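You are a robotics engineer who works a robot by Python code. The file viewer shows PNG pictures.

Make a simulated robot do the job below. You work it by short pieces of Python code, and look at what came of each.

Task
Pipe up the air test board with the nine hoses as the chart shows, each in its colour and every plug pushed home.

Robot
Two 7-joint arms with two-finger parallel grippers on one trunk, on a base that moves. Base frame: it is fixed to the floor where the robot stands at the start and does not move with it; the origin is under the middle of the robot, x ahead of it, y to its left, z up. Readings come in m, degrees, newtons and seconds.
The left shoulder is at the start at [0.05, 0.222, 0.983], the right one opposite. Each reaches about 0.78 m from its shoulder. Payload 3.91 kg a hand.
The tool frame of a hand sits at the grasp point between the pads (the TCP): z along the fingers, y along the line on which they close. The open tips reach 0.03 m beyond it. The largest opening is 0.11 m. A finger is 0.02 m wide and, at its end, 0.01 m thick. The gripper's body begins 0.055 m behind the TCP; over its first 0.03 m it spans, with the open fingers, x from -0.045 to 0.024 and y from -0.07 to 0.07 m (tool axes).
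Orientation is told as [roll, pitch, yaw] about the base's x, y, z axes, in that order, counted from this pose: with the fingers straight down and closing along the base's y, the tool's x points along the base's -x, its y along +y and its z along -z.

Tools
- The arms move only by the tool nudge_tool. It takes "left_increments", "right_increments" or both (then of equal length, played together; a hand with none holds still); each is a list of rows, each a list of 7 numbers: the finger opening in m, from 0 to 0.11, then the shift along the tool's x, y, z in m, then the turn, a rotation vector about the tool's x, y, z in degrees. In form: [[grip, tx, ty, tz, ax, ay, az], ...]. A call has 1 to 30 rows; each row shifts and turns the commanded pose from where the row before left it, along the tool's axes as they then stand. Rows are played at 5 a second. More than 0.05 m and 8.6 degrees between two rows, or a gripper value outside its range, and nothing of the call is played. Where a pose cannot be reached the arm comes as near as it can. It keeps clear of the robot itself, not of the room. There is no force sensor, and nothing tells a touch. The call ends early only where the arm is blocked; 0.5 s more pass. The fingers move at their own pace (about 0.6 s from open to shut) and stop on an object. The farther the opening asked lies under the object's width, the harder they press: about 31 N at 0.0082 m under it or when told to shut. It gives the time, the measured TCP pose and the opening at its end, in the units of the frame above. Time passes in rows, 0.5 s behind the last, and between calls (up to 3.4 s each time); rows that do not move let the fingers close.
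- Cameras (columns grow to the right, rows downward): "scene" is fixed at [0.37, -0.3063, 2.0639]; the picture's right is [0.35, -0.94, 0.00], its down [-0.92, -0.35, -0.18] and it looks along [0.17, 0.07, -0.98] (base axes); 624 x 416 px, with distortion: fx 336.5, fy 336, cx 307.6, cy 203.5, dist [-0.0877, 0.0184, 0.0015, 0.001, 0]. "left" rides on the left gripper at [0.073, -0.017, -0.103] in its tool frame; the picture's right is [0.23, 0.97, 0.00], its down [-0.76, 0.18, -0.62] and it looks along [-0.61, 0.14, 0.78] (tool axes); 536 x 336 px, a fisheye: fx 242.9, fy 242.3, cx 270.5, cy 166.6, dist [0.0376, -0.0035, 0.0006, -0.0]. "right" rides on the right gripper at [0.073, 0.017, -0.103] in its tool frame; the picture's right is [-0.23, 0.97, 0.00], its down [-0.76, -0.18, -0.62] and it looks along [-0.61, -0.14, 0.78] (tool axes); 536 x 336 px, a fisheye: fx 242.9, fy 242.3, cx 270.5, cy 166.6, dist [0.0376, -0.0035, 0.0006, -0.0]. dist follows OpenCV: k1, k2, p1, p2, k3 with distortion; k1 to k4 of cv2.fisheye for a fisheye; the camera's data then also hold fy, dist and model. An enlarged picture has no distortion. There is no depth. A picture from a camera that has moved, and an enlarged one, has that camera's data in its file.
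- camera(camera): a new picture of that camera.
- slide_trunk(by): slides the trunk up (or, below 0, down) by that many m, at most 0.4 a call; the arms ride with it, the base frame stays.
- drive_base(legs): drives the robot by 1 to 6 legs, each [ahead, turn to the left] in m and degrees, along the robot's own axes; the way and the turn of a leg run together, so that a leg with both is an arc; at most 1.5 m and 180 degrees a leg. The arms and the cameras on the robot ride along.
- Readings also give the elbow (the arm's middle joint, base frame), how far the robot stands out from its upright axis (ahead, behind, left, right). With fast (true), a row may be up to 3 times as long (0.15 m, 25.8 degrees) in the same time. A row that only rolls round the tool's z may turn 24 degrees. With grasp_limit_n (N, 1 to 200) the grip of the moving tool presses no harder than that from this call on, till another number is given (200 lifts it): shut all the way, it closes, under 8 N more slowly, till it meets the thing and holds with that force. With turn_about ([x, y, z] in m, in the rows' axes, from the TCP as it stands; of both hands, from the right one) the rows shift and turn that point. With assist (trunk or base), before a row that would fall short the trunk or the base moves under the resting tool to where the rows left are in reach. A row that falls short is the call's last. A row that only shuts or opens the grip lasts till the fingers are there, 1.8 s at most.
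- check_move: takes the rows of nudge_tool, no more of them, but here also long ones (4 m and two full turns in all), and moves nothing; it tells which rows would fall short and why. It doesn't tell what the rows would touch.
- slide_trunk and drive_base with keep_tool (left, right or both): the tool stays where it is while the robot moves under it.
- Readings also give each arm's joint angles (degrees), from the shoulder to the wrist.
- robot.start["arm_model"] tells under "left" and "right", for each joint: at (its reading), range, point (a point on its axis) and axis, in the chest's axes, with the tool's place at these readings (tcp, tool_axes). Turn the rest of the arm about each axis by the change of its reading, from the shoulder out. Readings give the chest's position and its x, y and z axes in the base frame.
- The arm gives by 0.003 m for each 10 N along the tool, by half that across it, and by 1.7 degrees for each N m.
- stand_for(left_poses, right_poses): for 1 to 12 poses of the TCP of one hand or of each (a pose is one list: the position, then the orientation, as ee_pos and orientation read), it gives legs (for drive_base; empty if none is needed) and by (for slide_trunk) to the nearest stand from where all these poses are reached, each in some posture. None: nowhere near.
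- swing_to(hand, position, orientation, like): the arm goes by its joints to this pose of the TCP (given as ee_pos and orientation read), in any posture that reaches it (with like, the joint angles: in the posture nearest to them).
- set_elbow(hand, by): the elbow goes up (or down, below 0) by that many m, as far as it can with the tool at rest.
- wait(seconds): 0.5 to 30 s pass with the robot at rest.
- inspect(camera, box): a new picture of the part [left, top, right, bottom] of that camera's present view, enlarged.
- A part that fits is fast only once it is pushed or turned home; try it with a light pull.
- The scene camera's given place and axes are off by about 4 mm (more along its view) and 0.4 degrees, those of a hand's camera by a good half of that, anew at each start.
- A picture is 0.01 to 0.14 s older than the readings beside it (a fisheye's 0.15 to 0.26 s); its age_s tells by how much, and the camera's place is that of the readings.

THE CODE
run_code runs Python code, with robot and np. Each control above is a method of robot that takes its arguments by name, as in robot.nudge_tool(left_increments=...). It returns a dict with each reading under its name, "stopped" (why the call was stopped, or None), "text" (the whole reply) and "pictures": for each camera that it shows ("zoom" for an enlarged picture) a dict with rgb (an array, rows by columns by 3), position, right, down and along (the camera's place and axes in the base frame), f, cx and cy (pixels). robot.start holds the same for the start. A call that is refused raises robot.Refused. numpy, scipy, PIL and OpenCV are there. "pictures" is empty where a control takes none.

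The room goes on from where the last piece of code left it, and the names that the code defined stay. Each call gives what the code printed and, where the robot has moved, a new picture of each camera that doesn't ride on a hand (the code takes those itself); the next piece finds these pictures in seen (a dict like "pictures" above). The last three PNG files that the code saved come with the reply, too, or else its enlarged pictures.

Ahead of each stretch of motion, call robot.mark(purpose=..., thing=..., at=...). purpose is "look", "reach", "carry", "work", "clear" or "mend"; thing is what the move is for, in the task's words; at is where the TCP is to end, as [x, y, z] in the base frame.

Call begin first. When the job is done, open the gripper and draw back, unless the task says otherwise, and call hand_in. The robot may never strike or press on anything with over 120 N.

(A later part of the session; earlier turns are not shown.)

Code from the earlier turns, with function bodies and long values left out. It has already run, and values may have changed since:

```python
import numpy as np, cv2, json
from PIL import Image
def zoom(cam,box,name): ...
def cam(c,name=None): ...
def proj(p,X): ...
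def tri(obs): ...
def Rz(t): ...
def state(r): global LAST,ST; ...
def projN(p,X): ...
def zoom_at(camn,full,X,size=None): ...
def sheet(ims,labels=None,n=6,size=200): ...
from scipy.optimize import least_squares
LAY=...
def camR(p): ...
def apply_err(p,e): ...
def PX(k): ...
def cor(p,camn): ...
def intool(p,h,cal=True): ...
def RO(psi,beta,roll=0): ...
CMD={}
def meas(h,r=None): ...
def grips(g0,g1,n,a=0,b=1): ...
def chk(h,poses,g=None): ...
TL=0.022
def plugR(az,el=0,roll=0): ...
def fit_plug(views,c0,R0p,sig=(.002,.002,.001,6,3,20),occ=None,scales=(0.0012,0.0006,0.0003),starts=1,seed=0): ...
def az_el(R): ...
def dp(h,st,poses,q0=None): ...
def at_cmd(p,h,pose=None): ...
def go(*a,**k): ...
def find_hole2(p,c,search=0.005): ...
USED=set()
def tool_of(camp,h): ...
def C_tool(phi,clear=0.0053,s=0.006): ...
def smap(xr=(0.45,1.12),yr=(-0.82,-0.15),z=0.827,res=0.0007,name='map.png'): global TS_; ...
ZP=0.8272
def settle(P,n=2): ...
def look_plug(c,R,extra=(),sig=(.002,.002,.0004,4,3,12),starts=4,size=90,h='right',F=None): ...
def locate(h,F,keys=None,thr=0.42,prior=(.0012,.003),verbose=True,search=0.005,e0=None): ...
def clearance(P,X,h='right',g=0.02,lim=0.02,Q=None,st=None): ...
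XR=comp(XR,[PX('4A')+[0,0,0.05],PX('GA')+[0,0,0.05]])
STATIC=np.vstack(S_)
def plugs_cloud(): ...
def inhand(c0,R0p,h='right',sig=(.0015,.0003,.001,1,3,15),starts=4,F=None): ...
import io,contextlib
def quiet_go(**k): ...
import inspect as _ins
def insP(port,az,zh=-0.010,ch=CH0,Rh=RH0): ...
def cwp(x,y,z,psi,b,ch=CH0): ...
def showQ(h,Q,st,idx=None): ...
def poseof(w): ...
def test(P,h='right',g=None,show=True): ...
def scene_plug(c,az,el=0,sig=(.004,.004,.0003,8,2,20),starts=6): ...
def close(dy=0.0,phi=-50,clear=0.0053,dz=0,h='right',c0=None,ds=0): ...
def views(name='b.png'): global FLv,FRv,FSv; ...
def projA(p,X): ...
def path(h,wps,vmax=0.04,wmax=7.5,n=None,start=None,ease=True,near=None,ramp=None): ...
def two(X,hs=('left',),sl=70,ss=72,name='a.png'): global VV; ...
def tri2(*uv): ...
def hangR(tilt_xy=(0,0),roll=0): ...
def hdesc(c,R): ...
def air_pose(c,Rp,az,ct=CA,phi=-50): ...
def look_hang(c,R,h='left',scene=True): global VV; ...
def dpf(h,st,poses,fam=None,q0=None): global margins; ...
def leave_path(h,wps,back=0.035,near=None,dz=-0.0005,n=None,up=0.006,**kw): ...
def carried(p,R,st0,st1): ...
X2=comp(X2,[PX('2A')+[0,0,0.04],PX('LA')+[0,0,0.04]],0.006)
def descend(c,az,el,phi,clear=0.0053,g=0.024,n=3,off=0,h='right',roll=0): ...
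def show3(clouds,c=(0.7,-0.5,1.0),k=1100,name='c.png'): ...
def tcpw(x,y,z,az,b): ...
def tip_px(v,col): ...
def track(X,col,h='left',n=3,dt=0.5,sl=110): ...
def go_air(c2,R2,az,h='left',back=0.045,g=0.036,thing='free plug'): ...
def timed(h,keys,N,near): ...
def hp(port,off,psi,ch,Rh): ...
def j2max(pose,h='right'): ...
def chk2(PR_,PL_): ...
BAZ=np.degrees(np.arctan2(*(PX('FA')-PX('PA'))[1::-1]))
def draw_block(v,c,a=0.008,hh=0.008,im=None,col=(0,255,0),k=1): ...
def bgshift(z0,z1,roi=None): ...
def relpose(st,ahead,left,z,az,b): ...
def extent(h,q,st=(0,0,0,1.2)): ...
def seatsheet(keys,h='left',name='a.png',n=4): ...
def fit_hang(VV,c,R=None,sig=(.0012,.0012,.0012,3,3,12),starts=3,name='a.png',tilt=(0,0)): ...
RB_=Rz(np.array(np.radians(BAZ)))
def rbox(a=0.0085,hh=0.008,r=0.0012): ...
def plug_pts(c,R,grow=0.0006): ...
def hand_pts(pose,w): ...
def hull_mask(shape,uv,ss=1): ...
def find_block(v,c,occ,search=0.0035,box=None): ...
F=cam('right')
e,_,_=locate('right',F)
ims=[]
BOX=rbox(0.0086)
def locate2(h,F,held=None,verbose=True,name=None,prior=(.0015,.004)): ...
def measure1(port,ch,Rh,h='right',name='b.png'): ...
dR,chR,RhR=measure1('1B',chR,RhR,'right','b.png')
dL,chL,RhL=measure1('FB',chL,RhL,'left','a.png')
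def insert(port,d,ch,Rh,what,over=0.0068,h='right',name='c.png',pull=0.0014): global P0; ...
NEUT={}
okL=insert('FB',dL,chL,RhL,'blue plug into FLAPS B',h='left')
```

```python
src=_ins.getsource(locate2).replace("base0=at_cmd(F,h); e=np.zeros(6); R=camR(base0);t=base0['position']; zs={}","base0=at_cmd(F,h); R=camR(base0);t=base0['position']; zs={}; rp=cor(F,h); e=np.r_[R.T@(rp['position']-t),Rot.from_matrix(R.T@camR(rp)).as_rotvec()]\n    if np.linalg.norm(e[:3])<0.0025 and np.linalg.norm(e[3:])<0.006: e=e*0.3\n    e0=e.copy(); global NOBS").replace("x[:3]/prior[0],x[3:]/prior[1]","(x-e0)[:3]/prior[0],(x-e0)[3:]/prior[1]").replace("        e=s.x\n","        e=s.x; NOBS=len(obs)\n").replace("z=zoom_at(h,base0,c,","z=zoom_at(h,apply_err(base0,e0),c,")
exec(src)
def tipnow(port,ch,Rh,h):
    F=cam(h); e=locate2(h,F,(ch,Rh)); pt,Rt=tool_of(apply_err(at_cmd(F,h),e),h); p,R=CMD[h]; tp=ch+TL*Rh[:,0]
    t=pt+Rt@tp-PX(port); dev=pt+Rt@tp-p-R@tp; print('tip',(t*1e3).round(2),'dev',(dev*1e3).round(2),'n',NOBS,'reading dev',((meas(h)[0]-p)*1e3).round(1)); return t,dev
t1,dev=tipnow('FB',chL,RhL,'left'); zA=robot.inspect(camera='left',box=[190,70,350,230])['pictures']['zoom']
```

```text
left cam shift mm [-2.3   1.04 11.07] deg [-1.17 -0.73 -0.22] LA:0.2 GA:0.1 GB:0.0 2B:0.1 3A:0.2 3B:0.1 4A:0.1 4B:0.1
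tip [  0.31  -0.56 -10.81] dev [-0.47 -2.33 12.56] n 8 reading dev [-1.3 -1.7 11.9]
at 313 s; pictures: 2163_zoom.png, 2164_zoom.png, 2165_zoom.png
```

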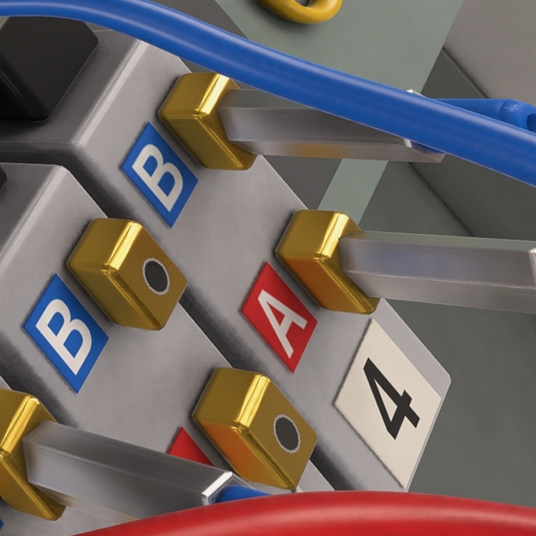

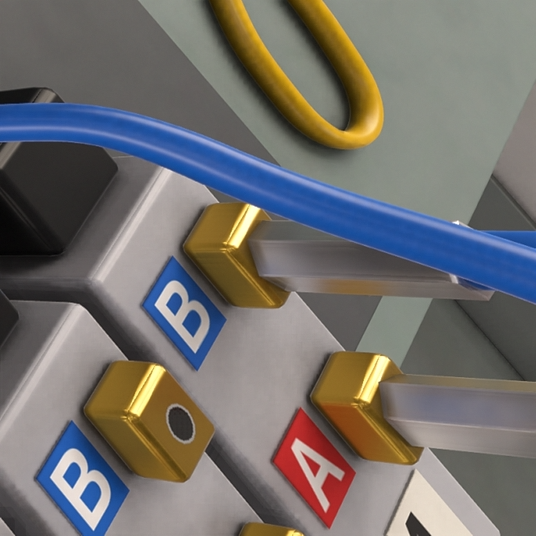

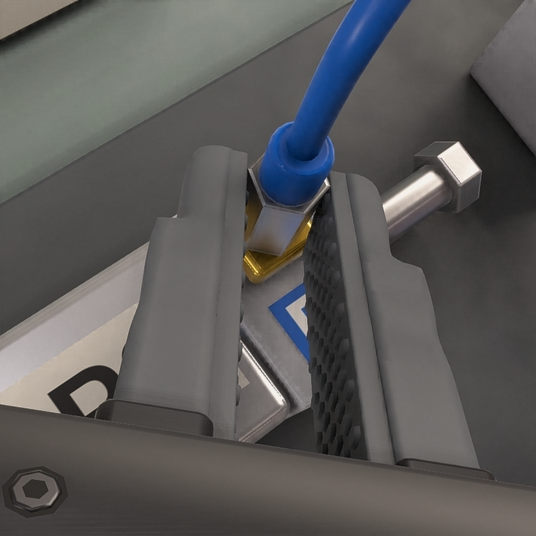

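```python
p,R=CMD['left']; robot.mark(purpose='work',thing='light pull: blue plug in FLAPS B',at=(p+[0,0,0.012]).tolist())
quiet_go(left=settle([(p+[0,0,z],R) for z in (0.005,0.010,0.0132)],2)); t2,dev=tipnow('FB',chL,RhL,'left'); zB=robot.inspect(camera='left',box=[190,70,350,230])['pictures']['zoom']
Image.fromarray(np.hstack([zA['rgb'],zB['rgb']])).save('a.png')
```

```text
left cam shift mm [-0.22 -1.24 -0.69] deg [-0.25  0.11 -0.12] LA:0.2 GA:0.0 GB:0.2 2B:0.1 3A:0.2 3B:0.1 4A:0.2 4B:0.2
tip [  0.15  -0.23 -10.65] dev [-0.63 -2.   -0.49] n 8 reading dev [-0.8 -2.2  0.3]
at 314 s; pictures: scene, a.png
```

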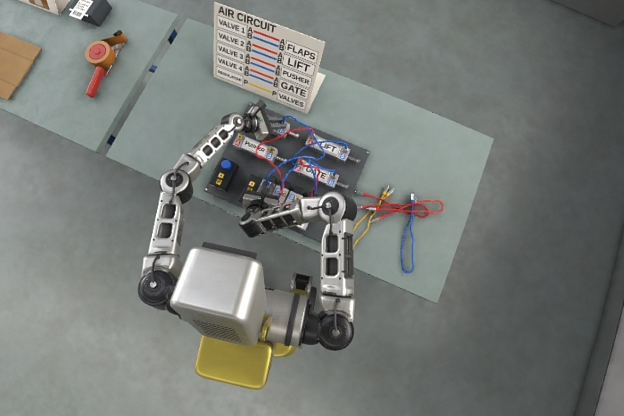

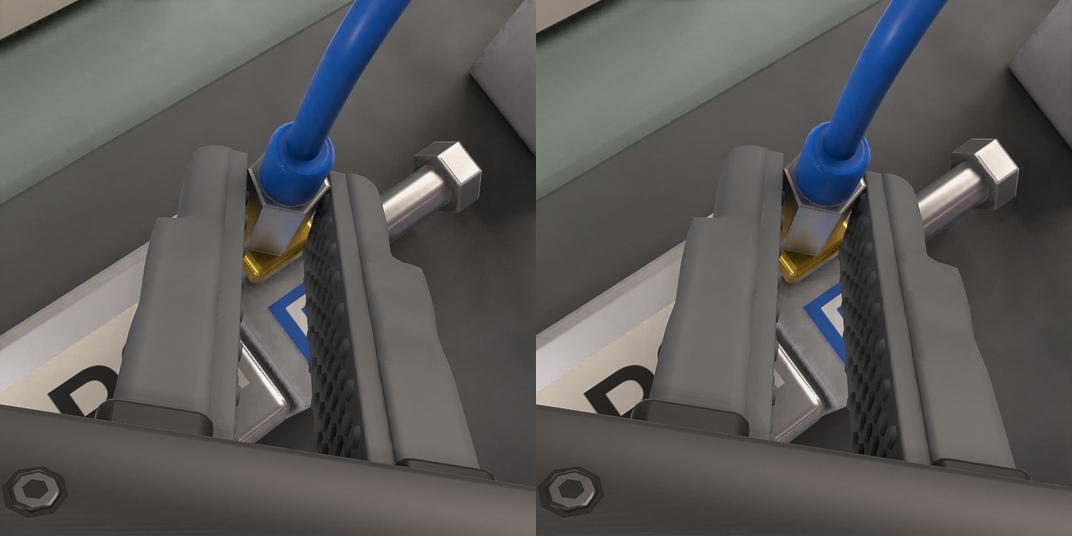

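```python
USED.add('FB'); NEUT['left']=-0.0009
exec(_ins.getsource(insert).replace("if load<0.0058: tot+=0.0066-load;","if load<0.0058 and NOBS>=2: tot+=min(0.0066-load,0.002);").replace("    if t1[2]>-0.0084:","    if NOBS<2 or load<0.004: out(); print('LOST TRACK'); return False\n    if t1[2]>-0.0084:"))
dR,chR,RhR=measure1('1B',chR,RhR,'right','b.png')
okR=insert('1B',dR,chR,RhR,'blue plug into valve 1 B',h='right'); print(okR)
```

```text
right in hand c [-1.78  0.03 26.3 ] phi -49.4 side 0.4 roll -4 tip [-18.5    0.18  40.6 ] sc 0.340
right cam shift mm [ 0.49 -0.68 -0.66] deg [-0.02 -0.22  0.  ] PA:0.3 PB:0.1 GA:0.1 GB:0.3 RP:0.4 VP:0.2 1B:0.3 2B:0.5 3B:0.2 4B:0.2
tool dev [ 0.95 -0.72 -0.56] tip-port [ 0.95 -0.64  5.58] tilt [-0.   0.2] axial change 0.07
entered tip [ 0.08 -0.02 -3.65] dev [ 1.2 -0.8  1.4] slide in hand 0.00
pressed tip [  0.06  -0.06 -10.24] dev [ 1.2 -0.7  6.1] slide in hand 0.02
load mm 6.6
pulled tip [ -0.1   -0.1  -10.22] dev [ 1.1 -0.7 -1.9] slide in hand 0.01
pull mm -1.4
True
at 317 s; pictures: scene, b.png, c.png
```

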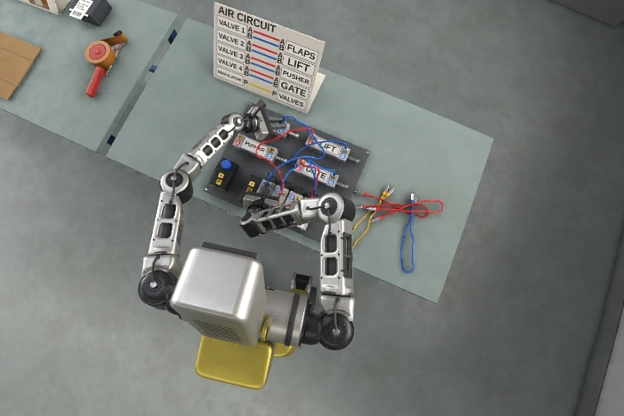

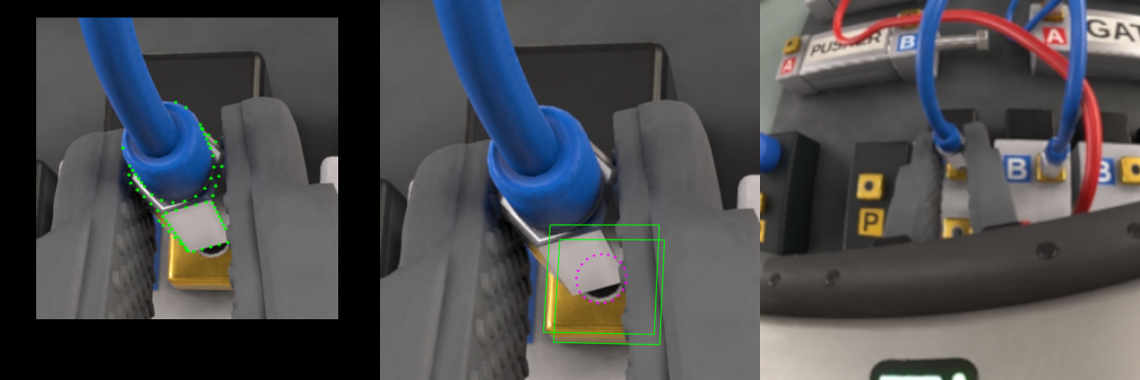

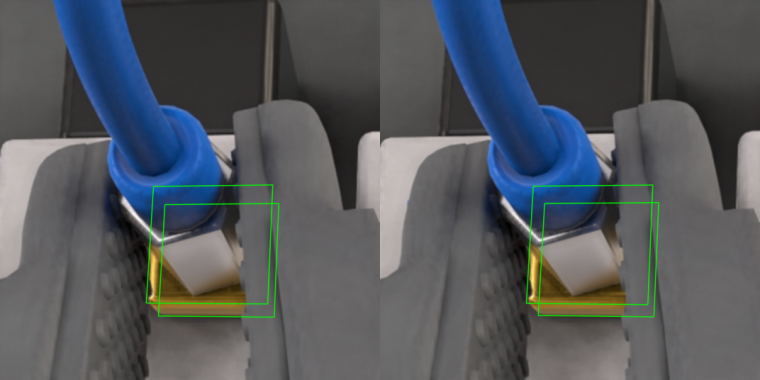

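```python
smap((0.44,0.84),(-0.76,-0.34),res=0.00045,name='map.png')
F=cor(cam('scene'),'scene'); z1=zoom_at('scene',F,np.array([0.715,-0.60,0.835]),60); z2=zoom_at('scene',F,np.array([0.68,-0.47,0.835]),60); Image.fromarray(np.hstack([z2['rgb'],z1['rgb']])).save('a.png')
```

```text
at 317 s; pictures: map.png, a.png
```

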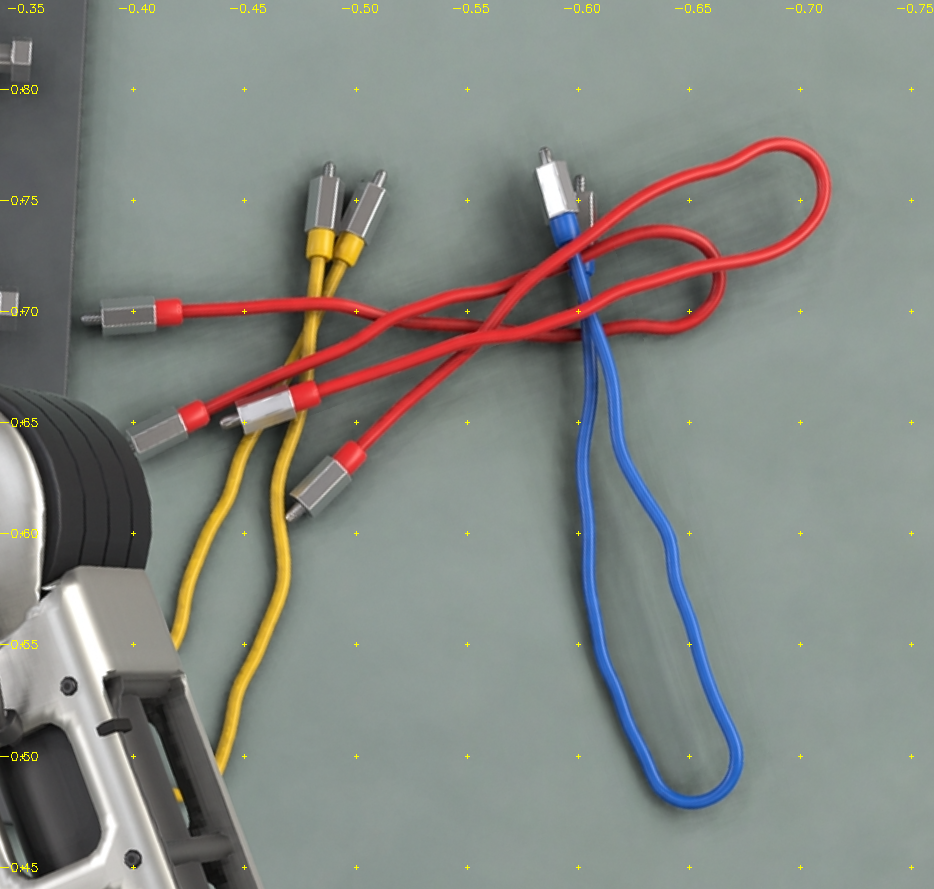

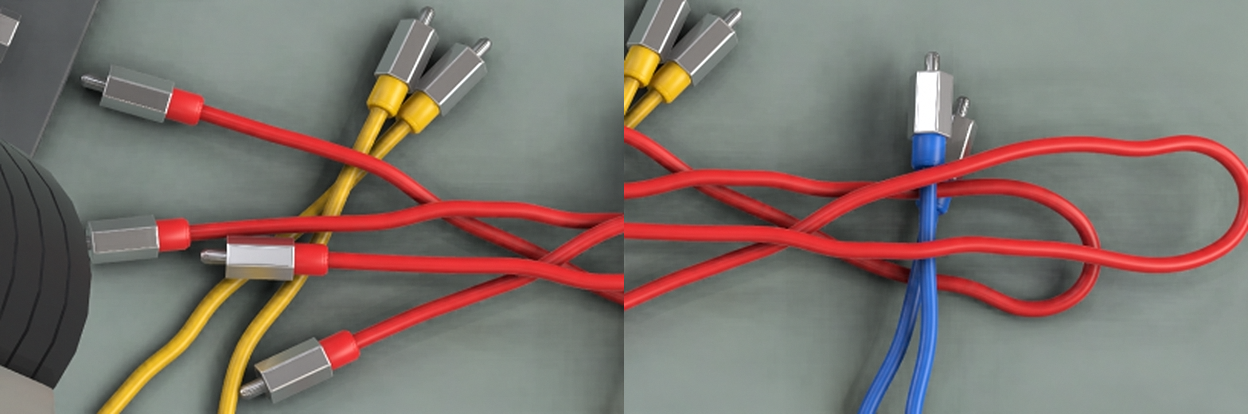

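```python
cP,RP_,v1,zs=scene_plug([0.621,-0.484,ZP],135,sig=(.003,.003,.0005,6,4,20),starts=8); Image.fromarray(v1).save('a.png')
azP,elP=az_el(RP_); R=RO(azP,40); pg=cP-R@C_tool(-50,0.0046)
def OBS_():
    return np.vstack([STATIC,XR,X2[X2[:,2]<0.985],plugs_cloud(),np.linspace(PX('GB')+[0,0,0.04],[0.645,-0.21,1.16],40),np.linspace(PX('4B')+[0,0,0.04],[0.645,-0.21,1.16],40)])
A_,PR_=leave_path('right',[cwp(0.50,-0.10,1.02,188,-42),cwp(0.475,-0.22,1.13,175,-12),cwp(0.53,-0.38,1.09,152,18),(pg+[0.004,-0.004,0.07],azP,40),(pg+[0,0,0.025],azP,40)],near=189,dz=NEUT['right'],back=0.035,up=0.01)
XH=np.array([0.54,0.0,0.99]); pgH,RgH=air_pose(XH,hangR(),-60); preH=pgH-0.085*RgH[:,2]
B_,PL_=leave_path('left',[cwp(0.74,0.06,1.03,130,-50),(preH,120,-56)],near=132,dz=NEUT['left'],back=0.035,up=0.012,n=len(PR_))
test(A_+PR_); test(B_+PL_,'left'); cost,Q,mn=dp('right',ST,PR_,LAST['right_joint angles']); showQ('right',Q,ST); clearance(PR_[2:],OBS_(),g=0.024,Q=Q[2:]); print(chk2(A_+PR_,B_+PL_)[:200])
```

```text
scene c [ 0.6213 -0.4846  0.8272] az 135.0 el -8.3 roll -0 sc 0.406
right 26 308 16 [  76.   55. -105.   60.  -50.   87.   49.] every row is in reach
left 26 178 20 [  3.  52.  12. 124. -80.  78. -38.] every row is in reach
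    0 [  90   -6 -120  106 -143   87  127] elb [ 0.53 -0.33  1.19]
    4 [ 108   -2  -99  123 -112   96  128] elb [ 0.53 -0.34  1.29]
    9 [120  31 -87 126 -65  93 112] elb [ 0.5  -0.52  1.34]
    13 [110  61 -93 117 -59  98  94] elb [ 0.44 -0.65  1.26]
    18 [  92   65 -104   80  -54   94   64] elb [ 0.44 -0.66  1.2 ]
    22 [  76   55 -105   60  -50   87   49] elb [ 0.47 -0.62  1.15]
  min 0.010 finger row 0/21 at [ 0.54 -0.12  0.96] | close: 0:fi10
every row is in reach
at 317 s; pictures: scene, a.png
```

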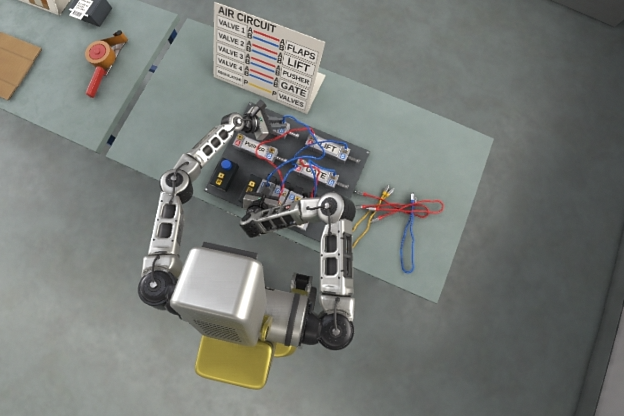

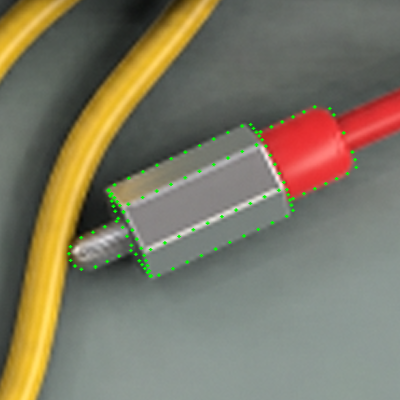

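```python
cP=cP+[0,0,0.0015]; R=RO(azP,33); pg=cP-R@C_tool(-50,0.0046)
A_,PR_=leave_path('right',[cwp(0.50,-0.10,1.02,188,-42),cwp(0.475,-0.22,1.13,175,-12),cwp(0.53,-0.38,1.09,152,15),(pg+[0.004,-0.004,0.07],azP,33),(pg+[0,0,0.025],azP,33)],near=189,dz=NEUT['right'],back=0.035,up=0.01)
B_,PL_=leave_path('left',[cwp(0.74,0.06,1.03,130,-50),(preH,120,-56)],near=132,dz=NEUT['left'],back=0.035,up=0.012,n=len(PR_))
def leave2(A_,PR_,B_,PL_,what,thing,gR=0.024,gL=0.04,oR=0.024,oL=0.024):
    t=chk2(A_+PR_,B_+PL_)
    if 'short' in t: print(t); return False
    n=len(PR_); m=len(PL_); robot.mark(purpose='clear',thing=what,at=PR_[2][0].tolist())
    quiet_go(right=A_,left=B_,gr=[0,oR,oR],gl=[0,oL,oL])
    robot.mark(purpose='reach',thing=thing,at=PR_[-1][0].tolist())
    go(right=settle(PR_,1),left=settle(PL_,1),gr=[oR]*5+grips(oR,gR,n-4),gl=[oL]*6+grips(oL,gL,m-5)); return True
if leave2(A_,PR_,B_,PL_,'blue hose seated in FLAPS B and valve 1 B','red hose plug for valve 1 A'):
    cP,RP_,vis,v=look_plug(cP,plugR(azP,-7),sig=(.002,.002,.0008,4,3,12),starts=6); views('c.png'); Image.fromarray(sheet(vis+[v['rgb']],None,2,400)).save('b.png')
```

```text
right t=323.7 cmd [ 0.6314 -0.4948  0.8799] err mm [-1.  -1.2 -0.2] deg [-0.2  -0.08 -0.01] w 0.0239 q [ 69  60 -90  71 -64  85  59] elb [ 0.44 -0.64  1.14] chest 1.201
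left t=323.7 cmd [0.4971 0.0743 1.062 ] err mm [-1.3  0.8 -0.5] deg [-0.03  0.24 -0.03] w 0.0400 q [  98   91 -105  125  -50   43  -56] elb [0.15 0.31 1.2 ] chest 1.201
c [ 0.6222 -0.4855  0.8287] az 134.9 el -5.1 roll 1 sc 0.299
at 324 s; pictures: scene, c.png, b.png
```

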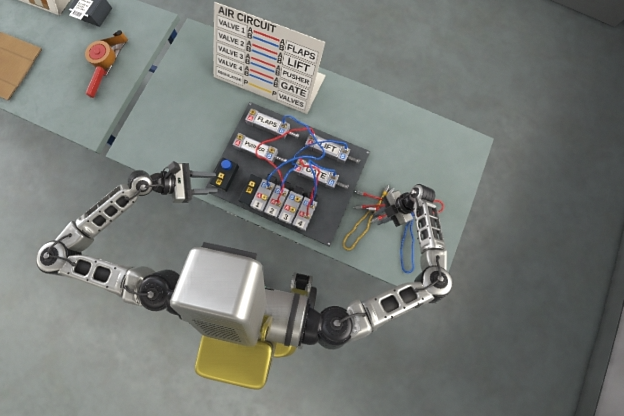

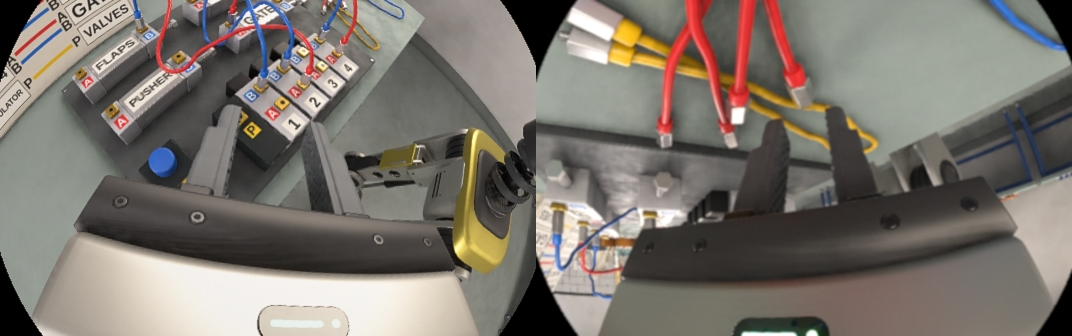

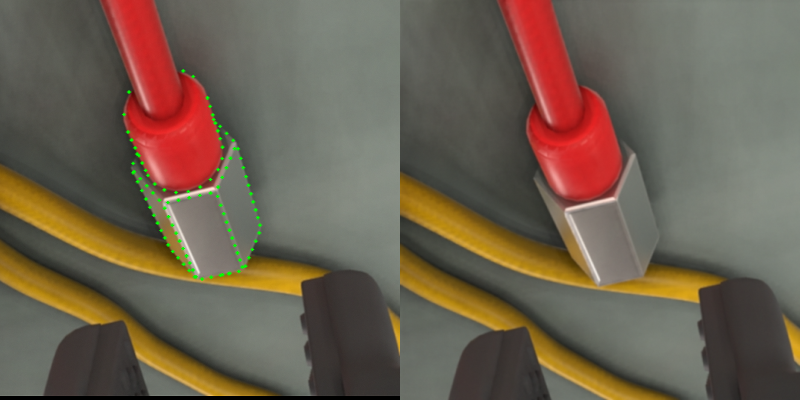

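```python
ct=descend(np.array([*cP[:2],0.8283]),135.0,-5.5,-50,clear=0.0052)
```

```text
right t=324.8 cmd [ 0.6329 -0.4962  0.8536] err mm [-0.  -0.9 -0.4] deg [ 0.2   0.08 -0.16] w 0.0240 q [ 68  57 -93  65 -61  84  54] elb [ 0.45 -0.63  1.13] chest 1.201
c [ 0.6219 -0.4857  0.8281] az 135.6 el -2.5 roll -1 sc 0.269
in tool [ 1.9  0.3 29.6] above corner 5.0, ahead 6.1
at 325 s; pictures: scene, b.png
```

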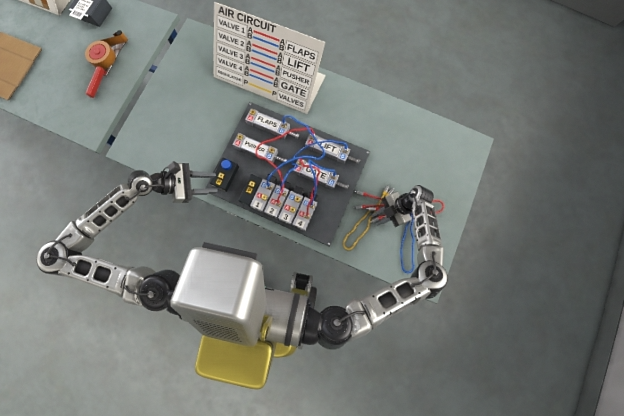

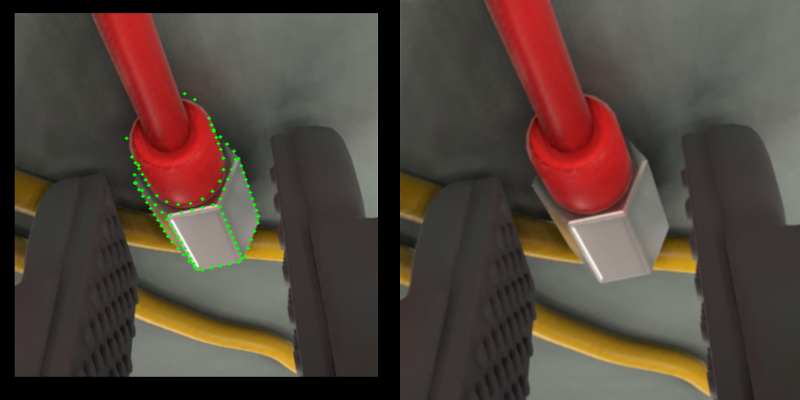

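```python
chR,RhR=close(dy=0.0002,c0=ct*[1,0,1])
c=CMD['right'][0]+CMD['right'][1]@chR
PR_=path('right',[cwp(c[0]+0.004,c[1]-0.006,0.88,137,30,chR),cwp(0.66,-0.55,1.06,165,0,chR),cwp(0.66,-0.56,1.25,210,-38,chR),cwp(0.62,-0.53,1.37,245,-50,chR)],near=135,ramp=(3,5),vmax=0.036)
ok=test(PR_); cost,Q,mn=dp('right',ST,PR_,LAST['right_joint angles']); showQ('right',Q,ST)
tail=[poseof(cwp(0.52,-0.44,1.39,255,-50,chR)),poseof(cwp(0.47,-0.30,1.39,258,-50,chR)),poseof(cwp(0.48,-0.15,1.39,250,-50,chR)),poseof(cwp(0.50,-0.07,1.39,240,-50,chR))]; t=chk('right',PR_+tail); print(t[:250])
if ok and 'short' not in t:
    robot.mark(purpose='carry',thing='red hose off the stack',at=PR_[-1][0].tolist()); go(right=PR_); views('c.png'); zs=zoom('scene',[335,150,455,250],'t2')
```

```text
right t=325.7 cmd [ 0.6328 -0.4963  0.8536] err mm [ 0.2 -0.7 -0.4] deg [-0.01 -0.13 -0.16] w 0.0142 q [ 68  57 -93  65 -61  84  54] elb [ 0.45 -0.63  1.13] chest 1.201
right in hand c [ 1.42  0.14 30.44] phi -52.0 side 0.5 roll -1 tip [-15.91   0.34  43.99] sc 0.308
right 24 473 9 [135.  72. -82.  70. -52. 106. -33.] every row is in reach
    0 [ 72  58 -98  66 -59  83  54] elb [ 0.45 -0.63  1.14]
    5 [ 114   65 -123   86  -68   88   53] elb [ 0.43 -0.66  1.25]
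    9 [ 138   71 -128   96  -79   91   38] elb [ 0.38 -0.68  1.28]
    14 [ 137   83 -102  101  -83   92   10] elb [ 0.34 -0.71  1.24]
    18 [110  80 -58  87 -70  99 -16] elb [ 0.36 -0.7   1.23]
    23 [135  72 -82  70 -52 106 -33] elb [ 0.37 -0.68  1.28]
every row is in reach
right t=331.0 cmd [ 0.6096 -0.5519  1.3885] err mm [-0.9 -0.9 -1.5] deg [-0.23 -0.25 -0.08] w 0.0142 q [121  71 -61  71 -58 110 -30] elb [ 0.39 -0.68  1.27] chest 1.200
t2 1366.0 -48.4 222.0 (414, 624, 3)
at 331 s; pictures: scene, a.png, c.png, t2.png
```

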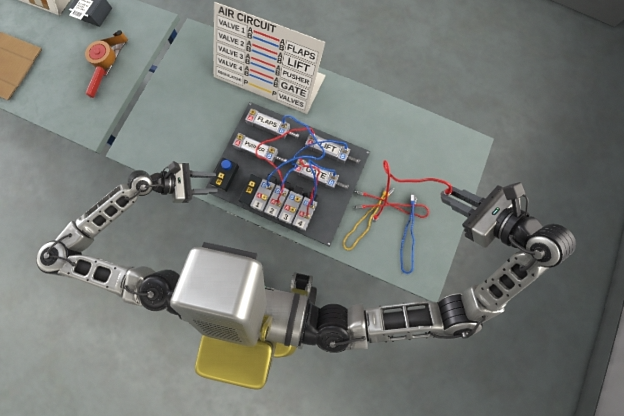

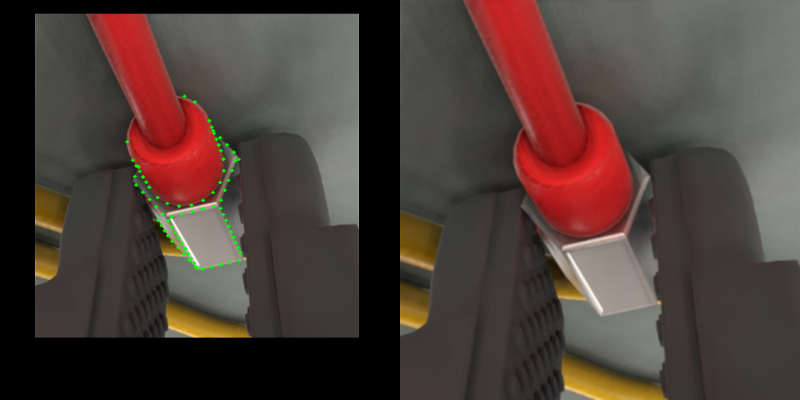

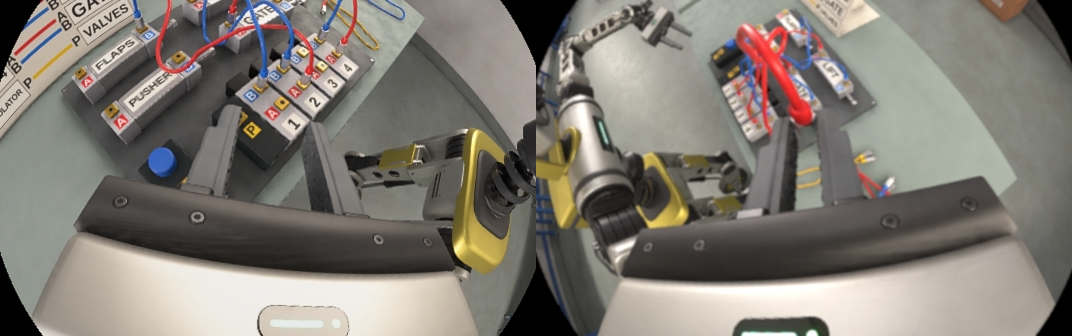

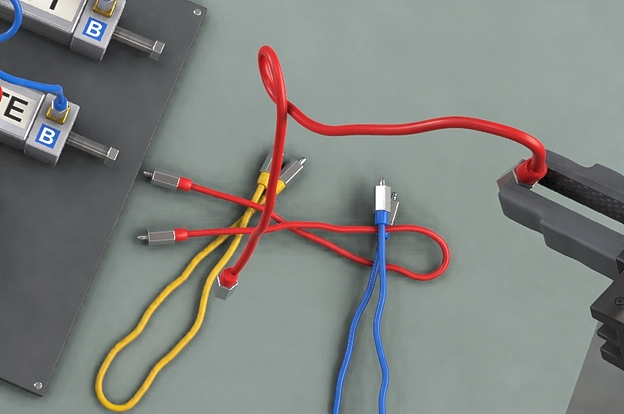

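```python
views('c.png'); zs=cor(zoom('scene',[335,150,455,250],'t2'),'scene'); zr=at_cmd(zoom('right',[180,10,360,190],'t3'),'right')
pL_=proj(FLv,np.array([0.62,-0.44,1.0])); print(pL_)
```

```text
t2 1366.0 -48.4 222.0 (414, 624, 3)
t3 601.0 269.4 471.4 (536, 536, 3)
[366.4916 -44.9803]
at 335 s; pictures: c.png, t2.png, t3.png
```

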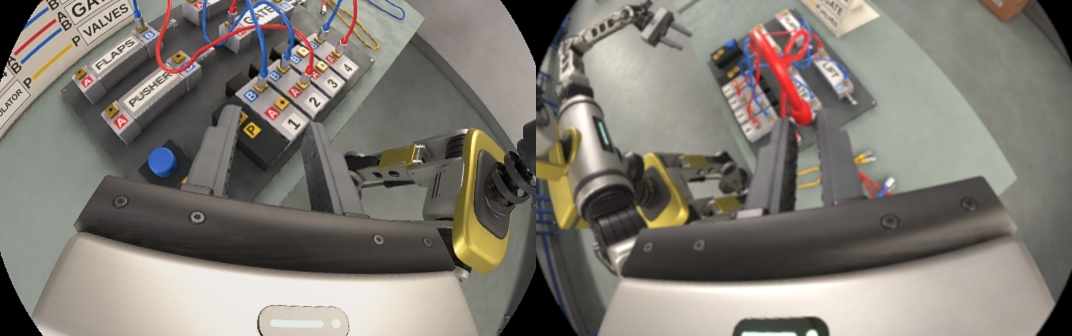

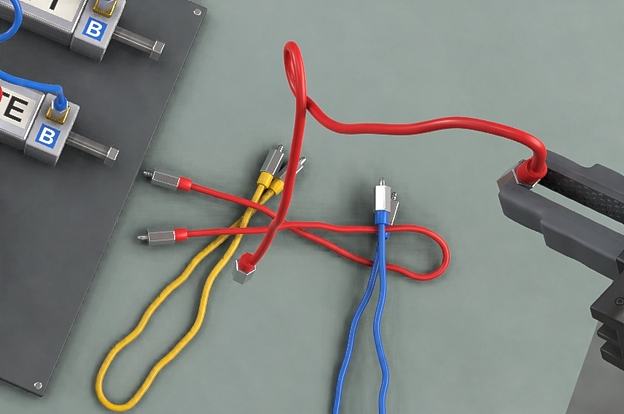

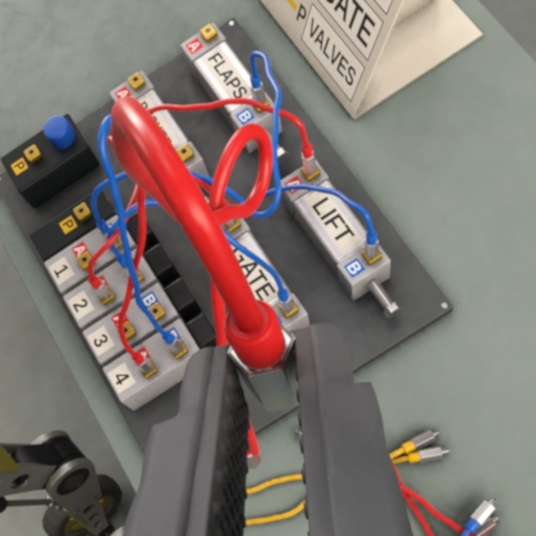

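```python
X,e=tri([(zs,243,274),(zr,254,462)]); Xl,el_=tri([(zs,291,43),(zr,255,128)]); c1=CMD['right'][0]+CMD['right'][1]@chR; print(X,e,X-c1,Xl,el_,Xl-c1)
off=Rz(np.array(np.radians(-245)))@(X-c1); offl=Rz(np.array(np.radians(-245)))@(Xl-c1)
for ps in (240,250,258,270): print(ps,(Rz(np.array(np.radians(ps)))@off).round(3),(Rz(np.array(np.radians(ps)))@offl).round(3))
```

```text
[ 0.5874 -0.4586  1.0599] [0.001, 0.001] [-0.0325  0.0715 -0.3099] [ 0.6785 -0.4061  1.2904] [0.0008, 0.0008] [ 0.0586  0.1241 -0.0794]
240 [-0.026  0.074 -0.31 ] [ 0.069  0.118 -0.079]
250 [-0.039  0.068 -0.31 ] [ 0.048  0.129 -0.079]
258 [-0.048  0.062 -0.31 ] [ 0.029  0.134 -0.079]
270 [-0.06   0.051 -0.31 ] [ 0.001  0.137 -0.079]
at 335 s; pictures: none, as the robot has not moved
```

```python
P=path('right',[cwp(0.535,-0.44,1.37,250,-50,chR),cwp(0.515,-0.30,1.37,252,-50,chR),cwp(0.53,-0.18,1.365,250,-50,chR),cwp(0.56,-0.095,1.36,245,-50,chR)],ramp=(6,6),near=245)
if test(P):
    robot.mark(purpose='carry',thing='red hose, its free plug to the left hand',at=P[-1][0].tolist()); go(right=P); views()
```

```text
right 17 197 7 [135.  29. -85.  97. -65.  63.  23.] every row is in reach
right t=340.2 cmd [ 0.5496 -0.1169  1.3785] err mm [ 2.  -1.4 -0.9] deg [-0.21  0.03  0.02] w 0.0142 q [127  28 -75  97 -72  70  26] elb [ 0.49 -0.51  1.37] chest 1.200
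at 340 s; pictures: scene, b.png
```

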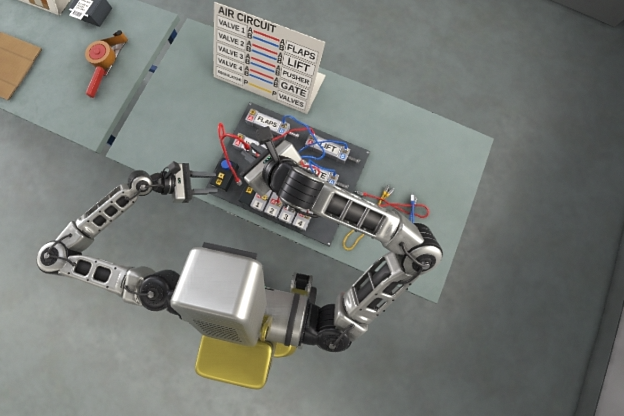

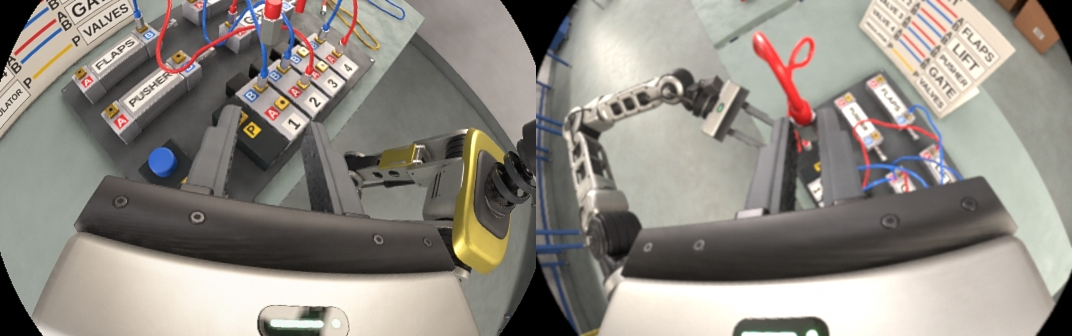

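```python
X=np.array([0.56,-0.095,1.36])+Rz(np.array(np.radians(245)))@off; two(X,sl=70)
```

```text
[500, 754]
at 343 s; pictures: a.png
```

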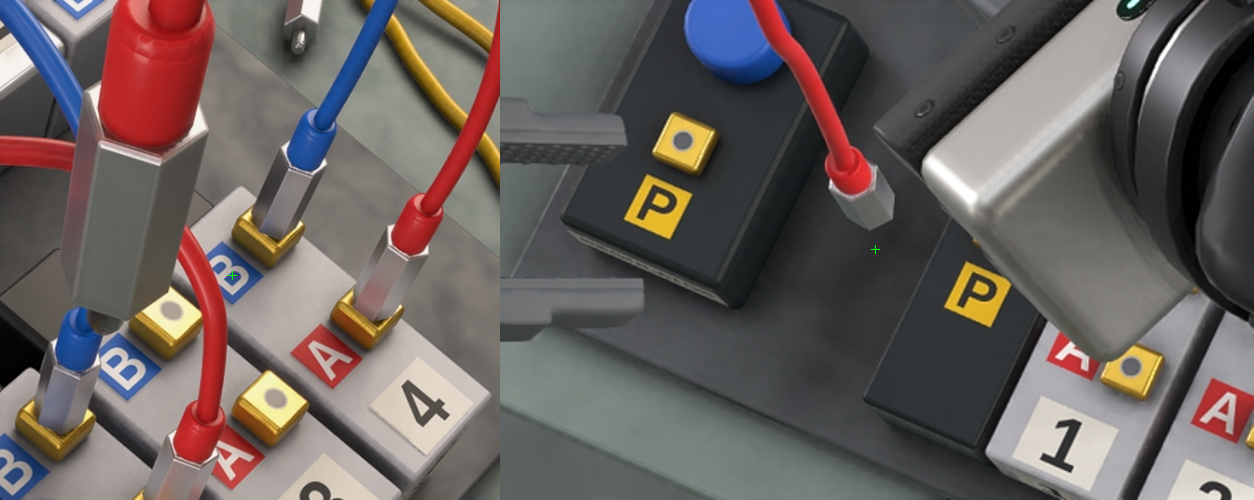

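```python
X,e=tri2((130,210),(862,196)); print(X,e); two(X,sl=70); c2,R2=fit_hang(VV,X,tilt=(-0.02,-0.03))
```

```text
[ 0.5408 -0.0147  1.0562] [0.0004, 0.0004]
[500, 754]
c [ 0.5416 -0.0145  1.0574] lean xy [-5.6 -5.2] deg, flats az 48 sc [0.348, 0.35, 0.347, 0.34]
at 343 s; pictures: a.png
```

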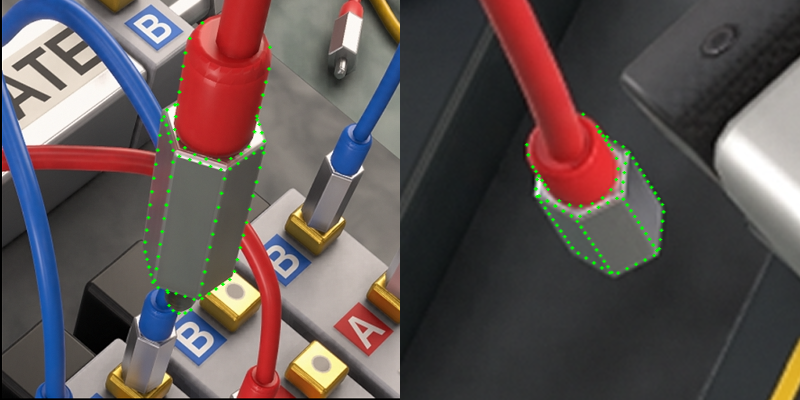

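```python
r_=go_air(c2,R2,-43,h='left',thing='free plug of the red hose',back=0.04)
```

```text
left 7 1775 9 [-28. 126.  17. 133. -47.   9. -22.] every row is in reach
left t=344.9 cmd [0.5282 0.0012 1.0748] err mm [-0.5 -2.1  1.9] deg [ 0.04 -0.19  0.15] w 0.0363 q [ 101   76 -103  134  -89   37    9] elb [0.23 0.31 1.22] chest 1.202
c [ 0.5406 -0.0132  1.0566] lean xy [-6.2 -3.6] deg, flats az 49 sc 0.269 | in tool [-2.1 -0.7 26.3] phi -51.5 side -0.8 roll 27
at 345 s; pictures: scene, b.png
```

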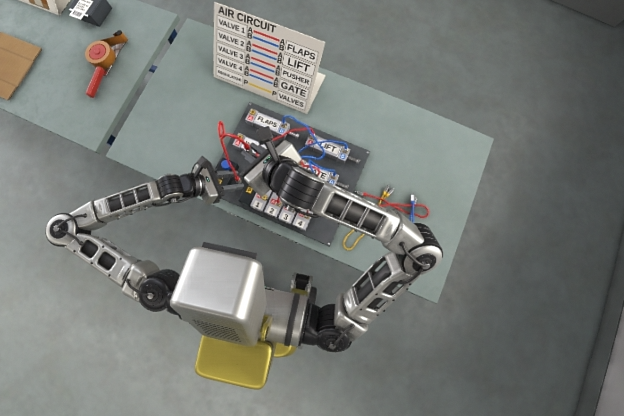

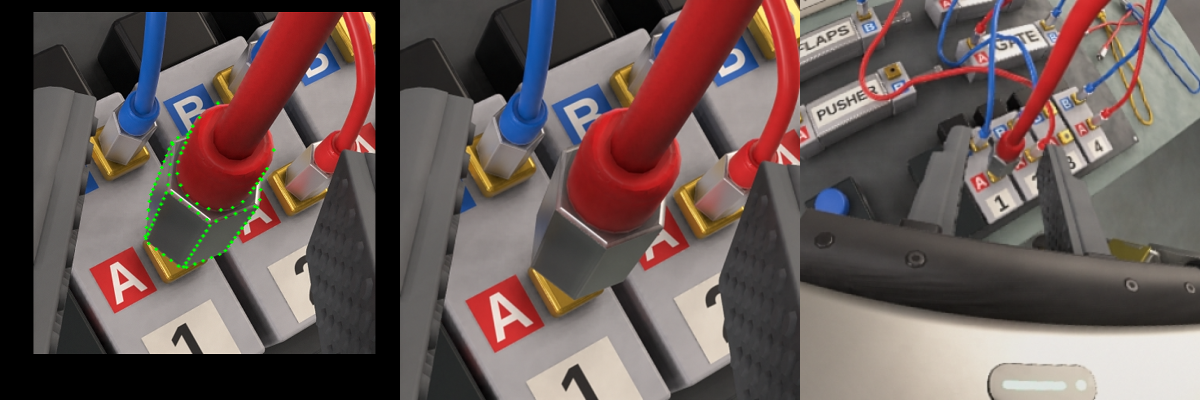

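```python
chL,RhL=close(h='left',c0=np.array([-0.0021,0,0.0263]),dy=-0.0005)
N=16
PL_=timed('left',[(7,*cwp(0.70,0.01,1.08,138,-50,chL)),(13,*cwp(0.81,0.07,1.04,142,-50,chL)),(16,*hp('FA',[-0.004,-0.003,0.085],143,chL,RhL))],N,137)
PR_=timed('right',[(7,*cwp(0.56,-0.09,1.22,228,-50,chR)),(13,*cwp(0.548,-0.078,1.05,208,-50,chR)),(16,*hp('1A',[0,0,0.085],203,chR,RhR))],N,245)
print([round(float(np.linalg.norm(a[0]+a[1]@chL-b[0]-b[1]@chR)),2) for a,b in zip(PL_,PR_)])
t=chk2(PR_+[insP('1A',23,-0.018,chR,RhR)],PL_+[insP('FA',-37,-0.018,chL,RhL)]); print(t[:300]); clearance(PR_,OBS_(),g=0.014)
if 'short' not in t:
    robot.mark(purpose='carry',thing='red hose to FLAPS A and valve 1 A',at=(PX('FA')+[0,0,0.04]).tolist()); go(right=settle(PR_,1),left=settle(PL_,1)); views(); zs=zoom('scene',[205,95,355,235],'t2')
```

```text
left t=345.8 cmd [0.5285 0.0012 1.0751] err mm [-0.1 -0.8  1.3] deg [ 0.04 -0.16  0.12] w 0.0123 q [ 101   76 -103  134  -89   37    9] elb [0.23 0.31 1.22] chest 1.202
left in hand c [-1.65  0.02 27.16] phi -51.0 side -0.2 roll 28 tip [-18.75  -0.07  41.  ] sc 0.248
left max step 0.030 m 1.6 deg
right max step 0.031 m 3.7 deg
[0.31, 0.29, 0.27, 0.25, 0.23, 0.22, 0.22, 0.23, 0.23, 0.25, 0.27, 0.29, 0.3, 0.32, 0.33, 0.33]
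every row is in reach
  min 0.026 finger row 15/16 at [ 0.54 -0.12  0.96] | close: 
right t=349.4 cmd [ 0.5237 -0.0851  1.0053] err mm [-1.5  0.6  0.2] deg [-0.02  0.16  0.11] w 0.0142 q [ 105   -2 -116  123 -140   84  125] elb [ 0.53 -0.34  1.27] chest 1.199
left t=349.4 cmd [0.8189 0.1014 1.0059] err mm [-0.   0.2 -0. ] deg [0.02 0.26 0.03] w 0.0123 q [ 81  33 -87  48 -59  43 -48] elb [0.41 0.2  1.16] chest 1.199
t2 976.3 394.3 321.5 (414, 624, 3)
at 350 s; pictures: scene, a.png, b.png, t2.png
```

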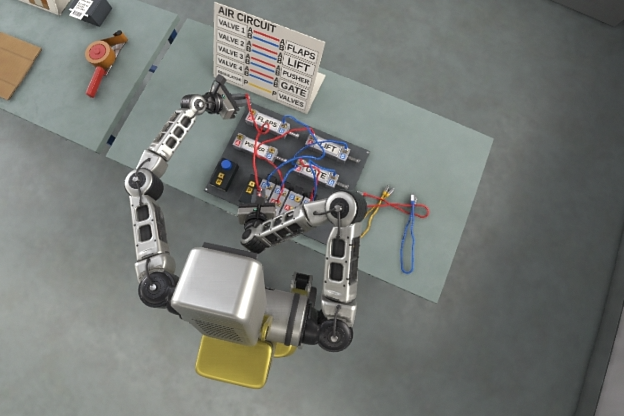

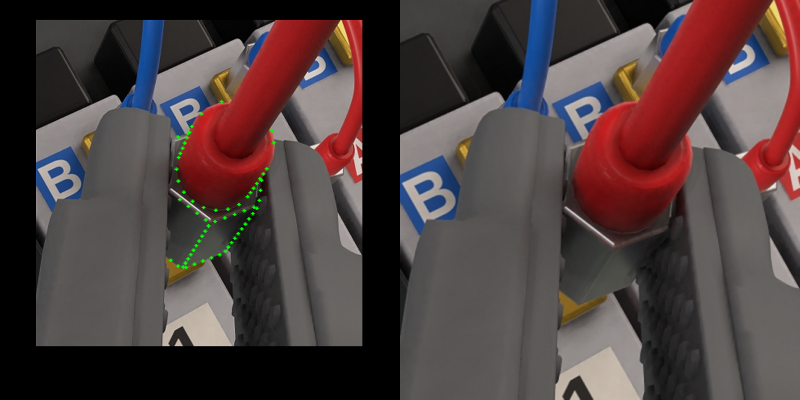

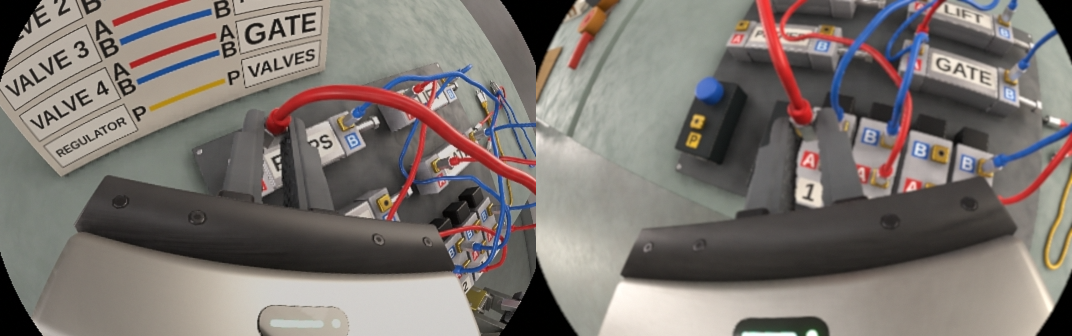

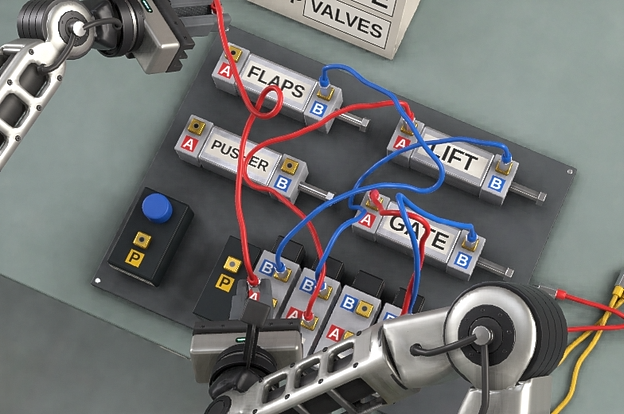

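```python
def seatfit(keys,hs=('left','right'),held={},name='a.png',maxd=0.6):
    Fs={h:cam(h) for h in hs}; es={h:locate2(h,Fs[h],held.get(h),verbose=False) for h in hs}; S=cor(cam('scene'),'scene'); ims=[];lb=[]
    for k in keys:
        c=PX(k)+[0,0,0.012]; vs=[]
        for h in hs:
            b=apply_err(at_cmd(Fs[h],h),es[h]); d=np.linalg.norm(c-b['position'])
            z=zoom_at(h,b,c+[0,0,0.004],int(np.clip(0.065/d*243,40,90))) if d<maxd else None
            if z is not None: vs.append(apply_err(at_cmd(z,h),es[h]))
        if not vs: print(k,'unseen'); continue
        out=[fit_plug(vs,c,hangR(roll=r_),sig=(.0005,.0005,.001,2.5,2.5,15),starts=1,scales=(0.001,0.0005,0.0003)) for r_ in (0,20,40)]
        c1,R1,sc,vis=max(out,key=lambda o:o[2]); print(k,((c1-c)*1e3).round(1),hdesc(c1,R1)[28:],'sc %.2f'%sc); ims+=vis; lb+=[k]*len(vis)
    Image.fromarray(sheet(ims,lb,6,220)).save(name)
seatfit(['2A','2B','1B','FB','LA'],held={'left':(chL,RhL),'right':(chR,RhR)})
```

```text
2A [ 0.8 -0.3 -0.1] lean xy [-2.2  0.8] deg, flats az 50 sc 0.28
2B [ 0.  1. -0.] lean xy [-1.2 -3.9] deg, flats az 46 sc 0.36
1B [ 0.3 -0.3 -0.1] lean xy [-0.6 -0.5] deg, flats az 12 sc 0.20
FB [ 0.1  0.1 -0. ] lean xy [-0.9 -0.4] deg, flats az 11 sc 0.41
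LA [ 0.1 -0.1  0.1] lean xy [-0.1 -2.1] deg, flats az 28 sc 0.36
at 360 s; pictures: a.png
```

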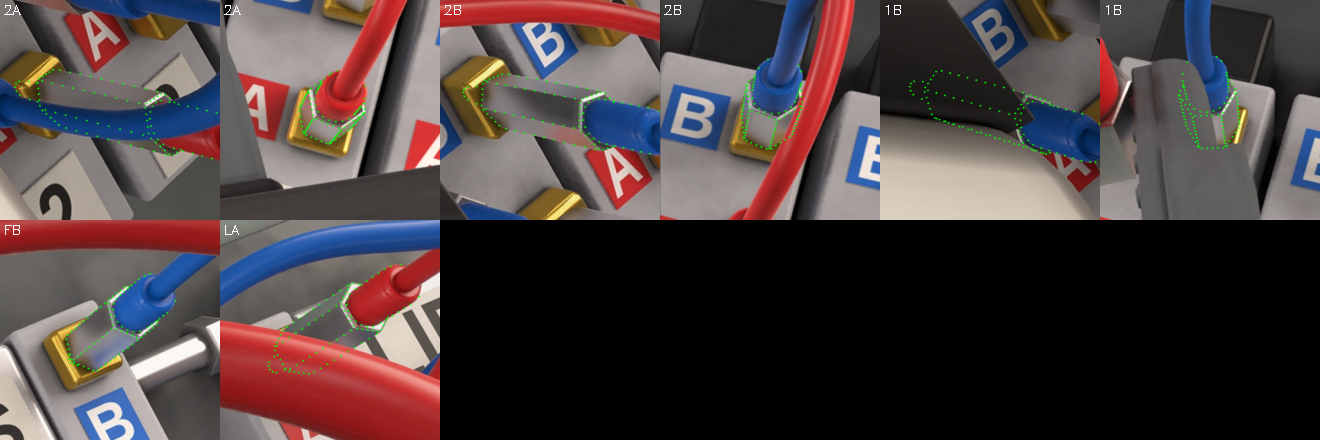

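```python
PL_=path('left',[hp('FA',[0,0,0.006],143,chL,RhL)],near=143,n=5); PR_=path('right',[hp('1A',[0,0,0.006],203,chR,RhR)],near=203,n=5)
go(right=settle(PR_,2),left=settle(PL_,2))
dR,chR,RhR=measure1('1A',chR,RhR,'right','b.png'); dL,chL,RhL=measure1('FA',chL,RhL,'left','a.png')
```

```text
right t=361.7 cmd [ 0.5237 -0.0851  0.9263] err mm [-0.3  0.9  1.4] deg [-0.02  0.16  0.11] w 0.0142 q [  94   -7 -126  115 -151   83  130] elb [ 0.54 -0.33  1.21] chest 1.202
left t=361.7 cmd [0.8229 0.1044 0.9269] err mm [ 1.1 -0.9  0.2] deg [0.07 0.22 0.01] w 0.0122 q [ 72  25 -81  32 -54  43 -64] elb [0.43 0.17 1.12] chest 1.202
right in hand c [ 1.19  0.08 30.54] phi -52.9 side 0.2 roll -1 tip [-16.37   0.16  43.8 ] sc 0.348
right cam shift mm [ 1.18  1.36 -0.25] deg [0.05 0.11 0.08] GB:0.7 RP:0.4 VP:0.5 1A:0.3 1B:0.7 2A:0.7 2B:0.3 3B:0.1 4B:0.1
tool dev [ 0.91  1.5  -0.27] tip-port [0.3  1.68 5.62] tilt [-1.1 -0.1] axial change 0.24
left in hand c [-1.72  0.01 27.14] phi -51.3 side -0.5 roll 28 tip [-18.9   -0.18  40.88] sc 0.261
left cam shift mm [ 2.06 -0.76  0.56] deg [ 0.01  0.23 -0.04] FA:1.0 LA:0.3 LB:0.2 PB:0.6 GB:0.4 1A:0.3 1B:0.2 2A:0.3 2B:0.2 3A:0.6 4B:0.3
tool dev [ 1.55 -0.75  0.49] tip-port [ 1.41 -0.67  6.39] tilt [-0.4  0.4] axial change 0.04
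at 366 s; pictures: scene, b.png, c.png, a.png
```

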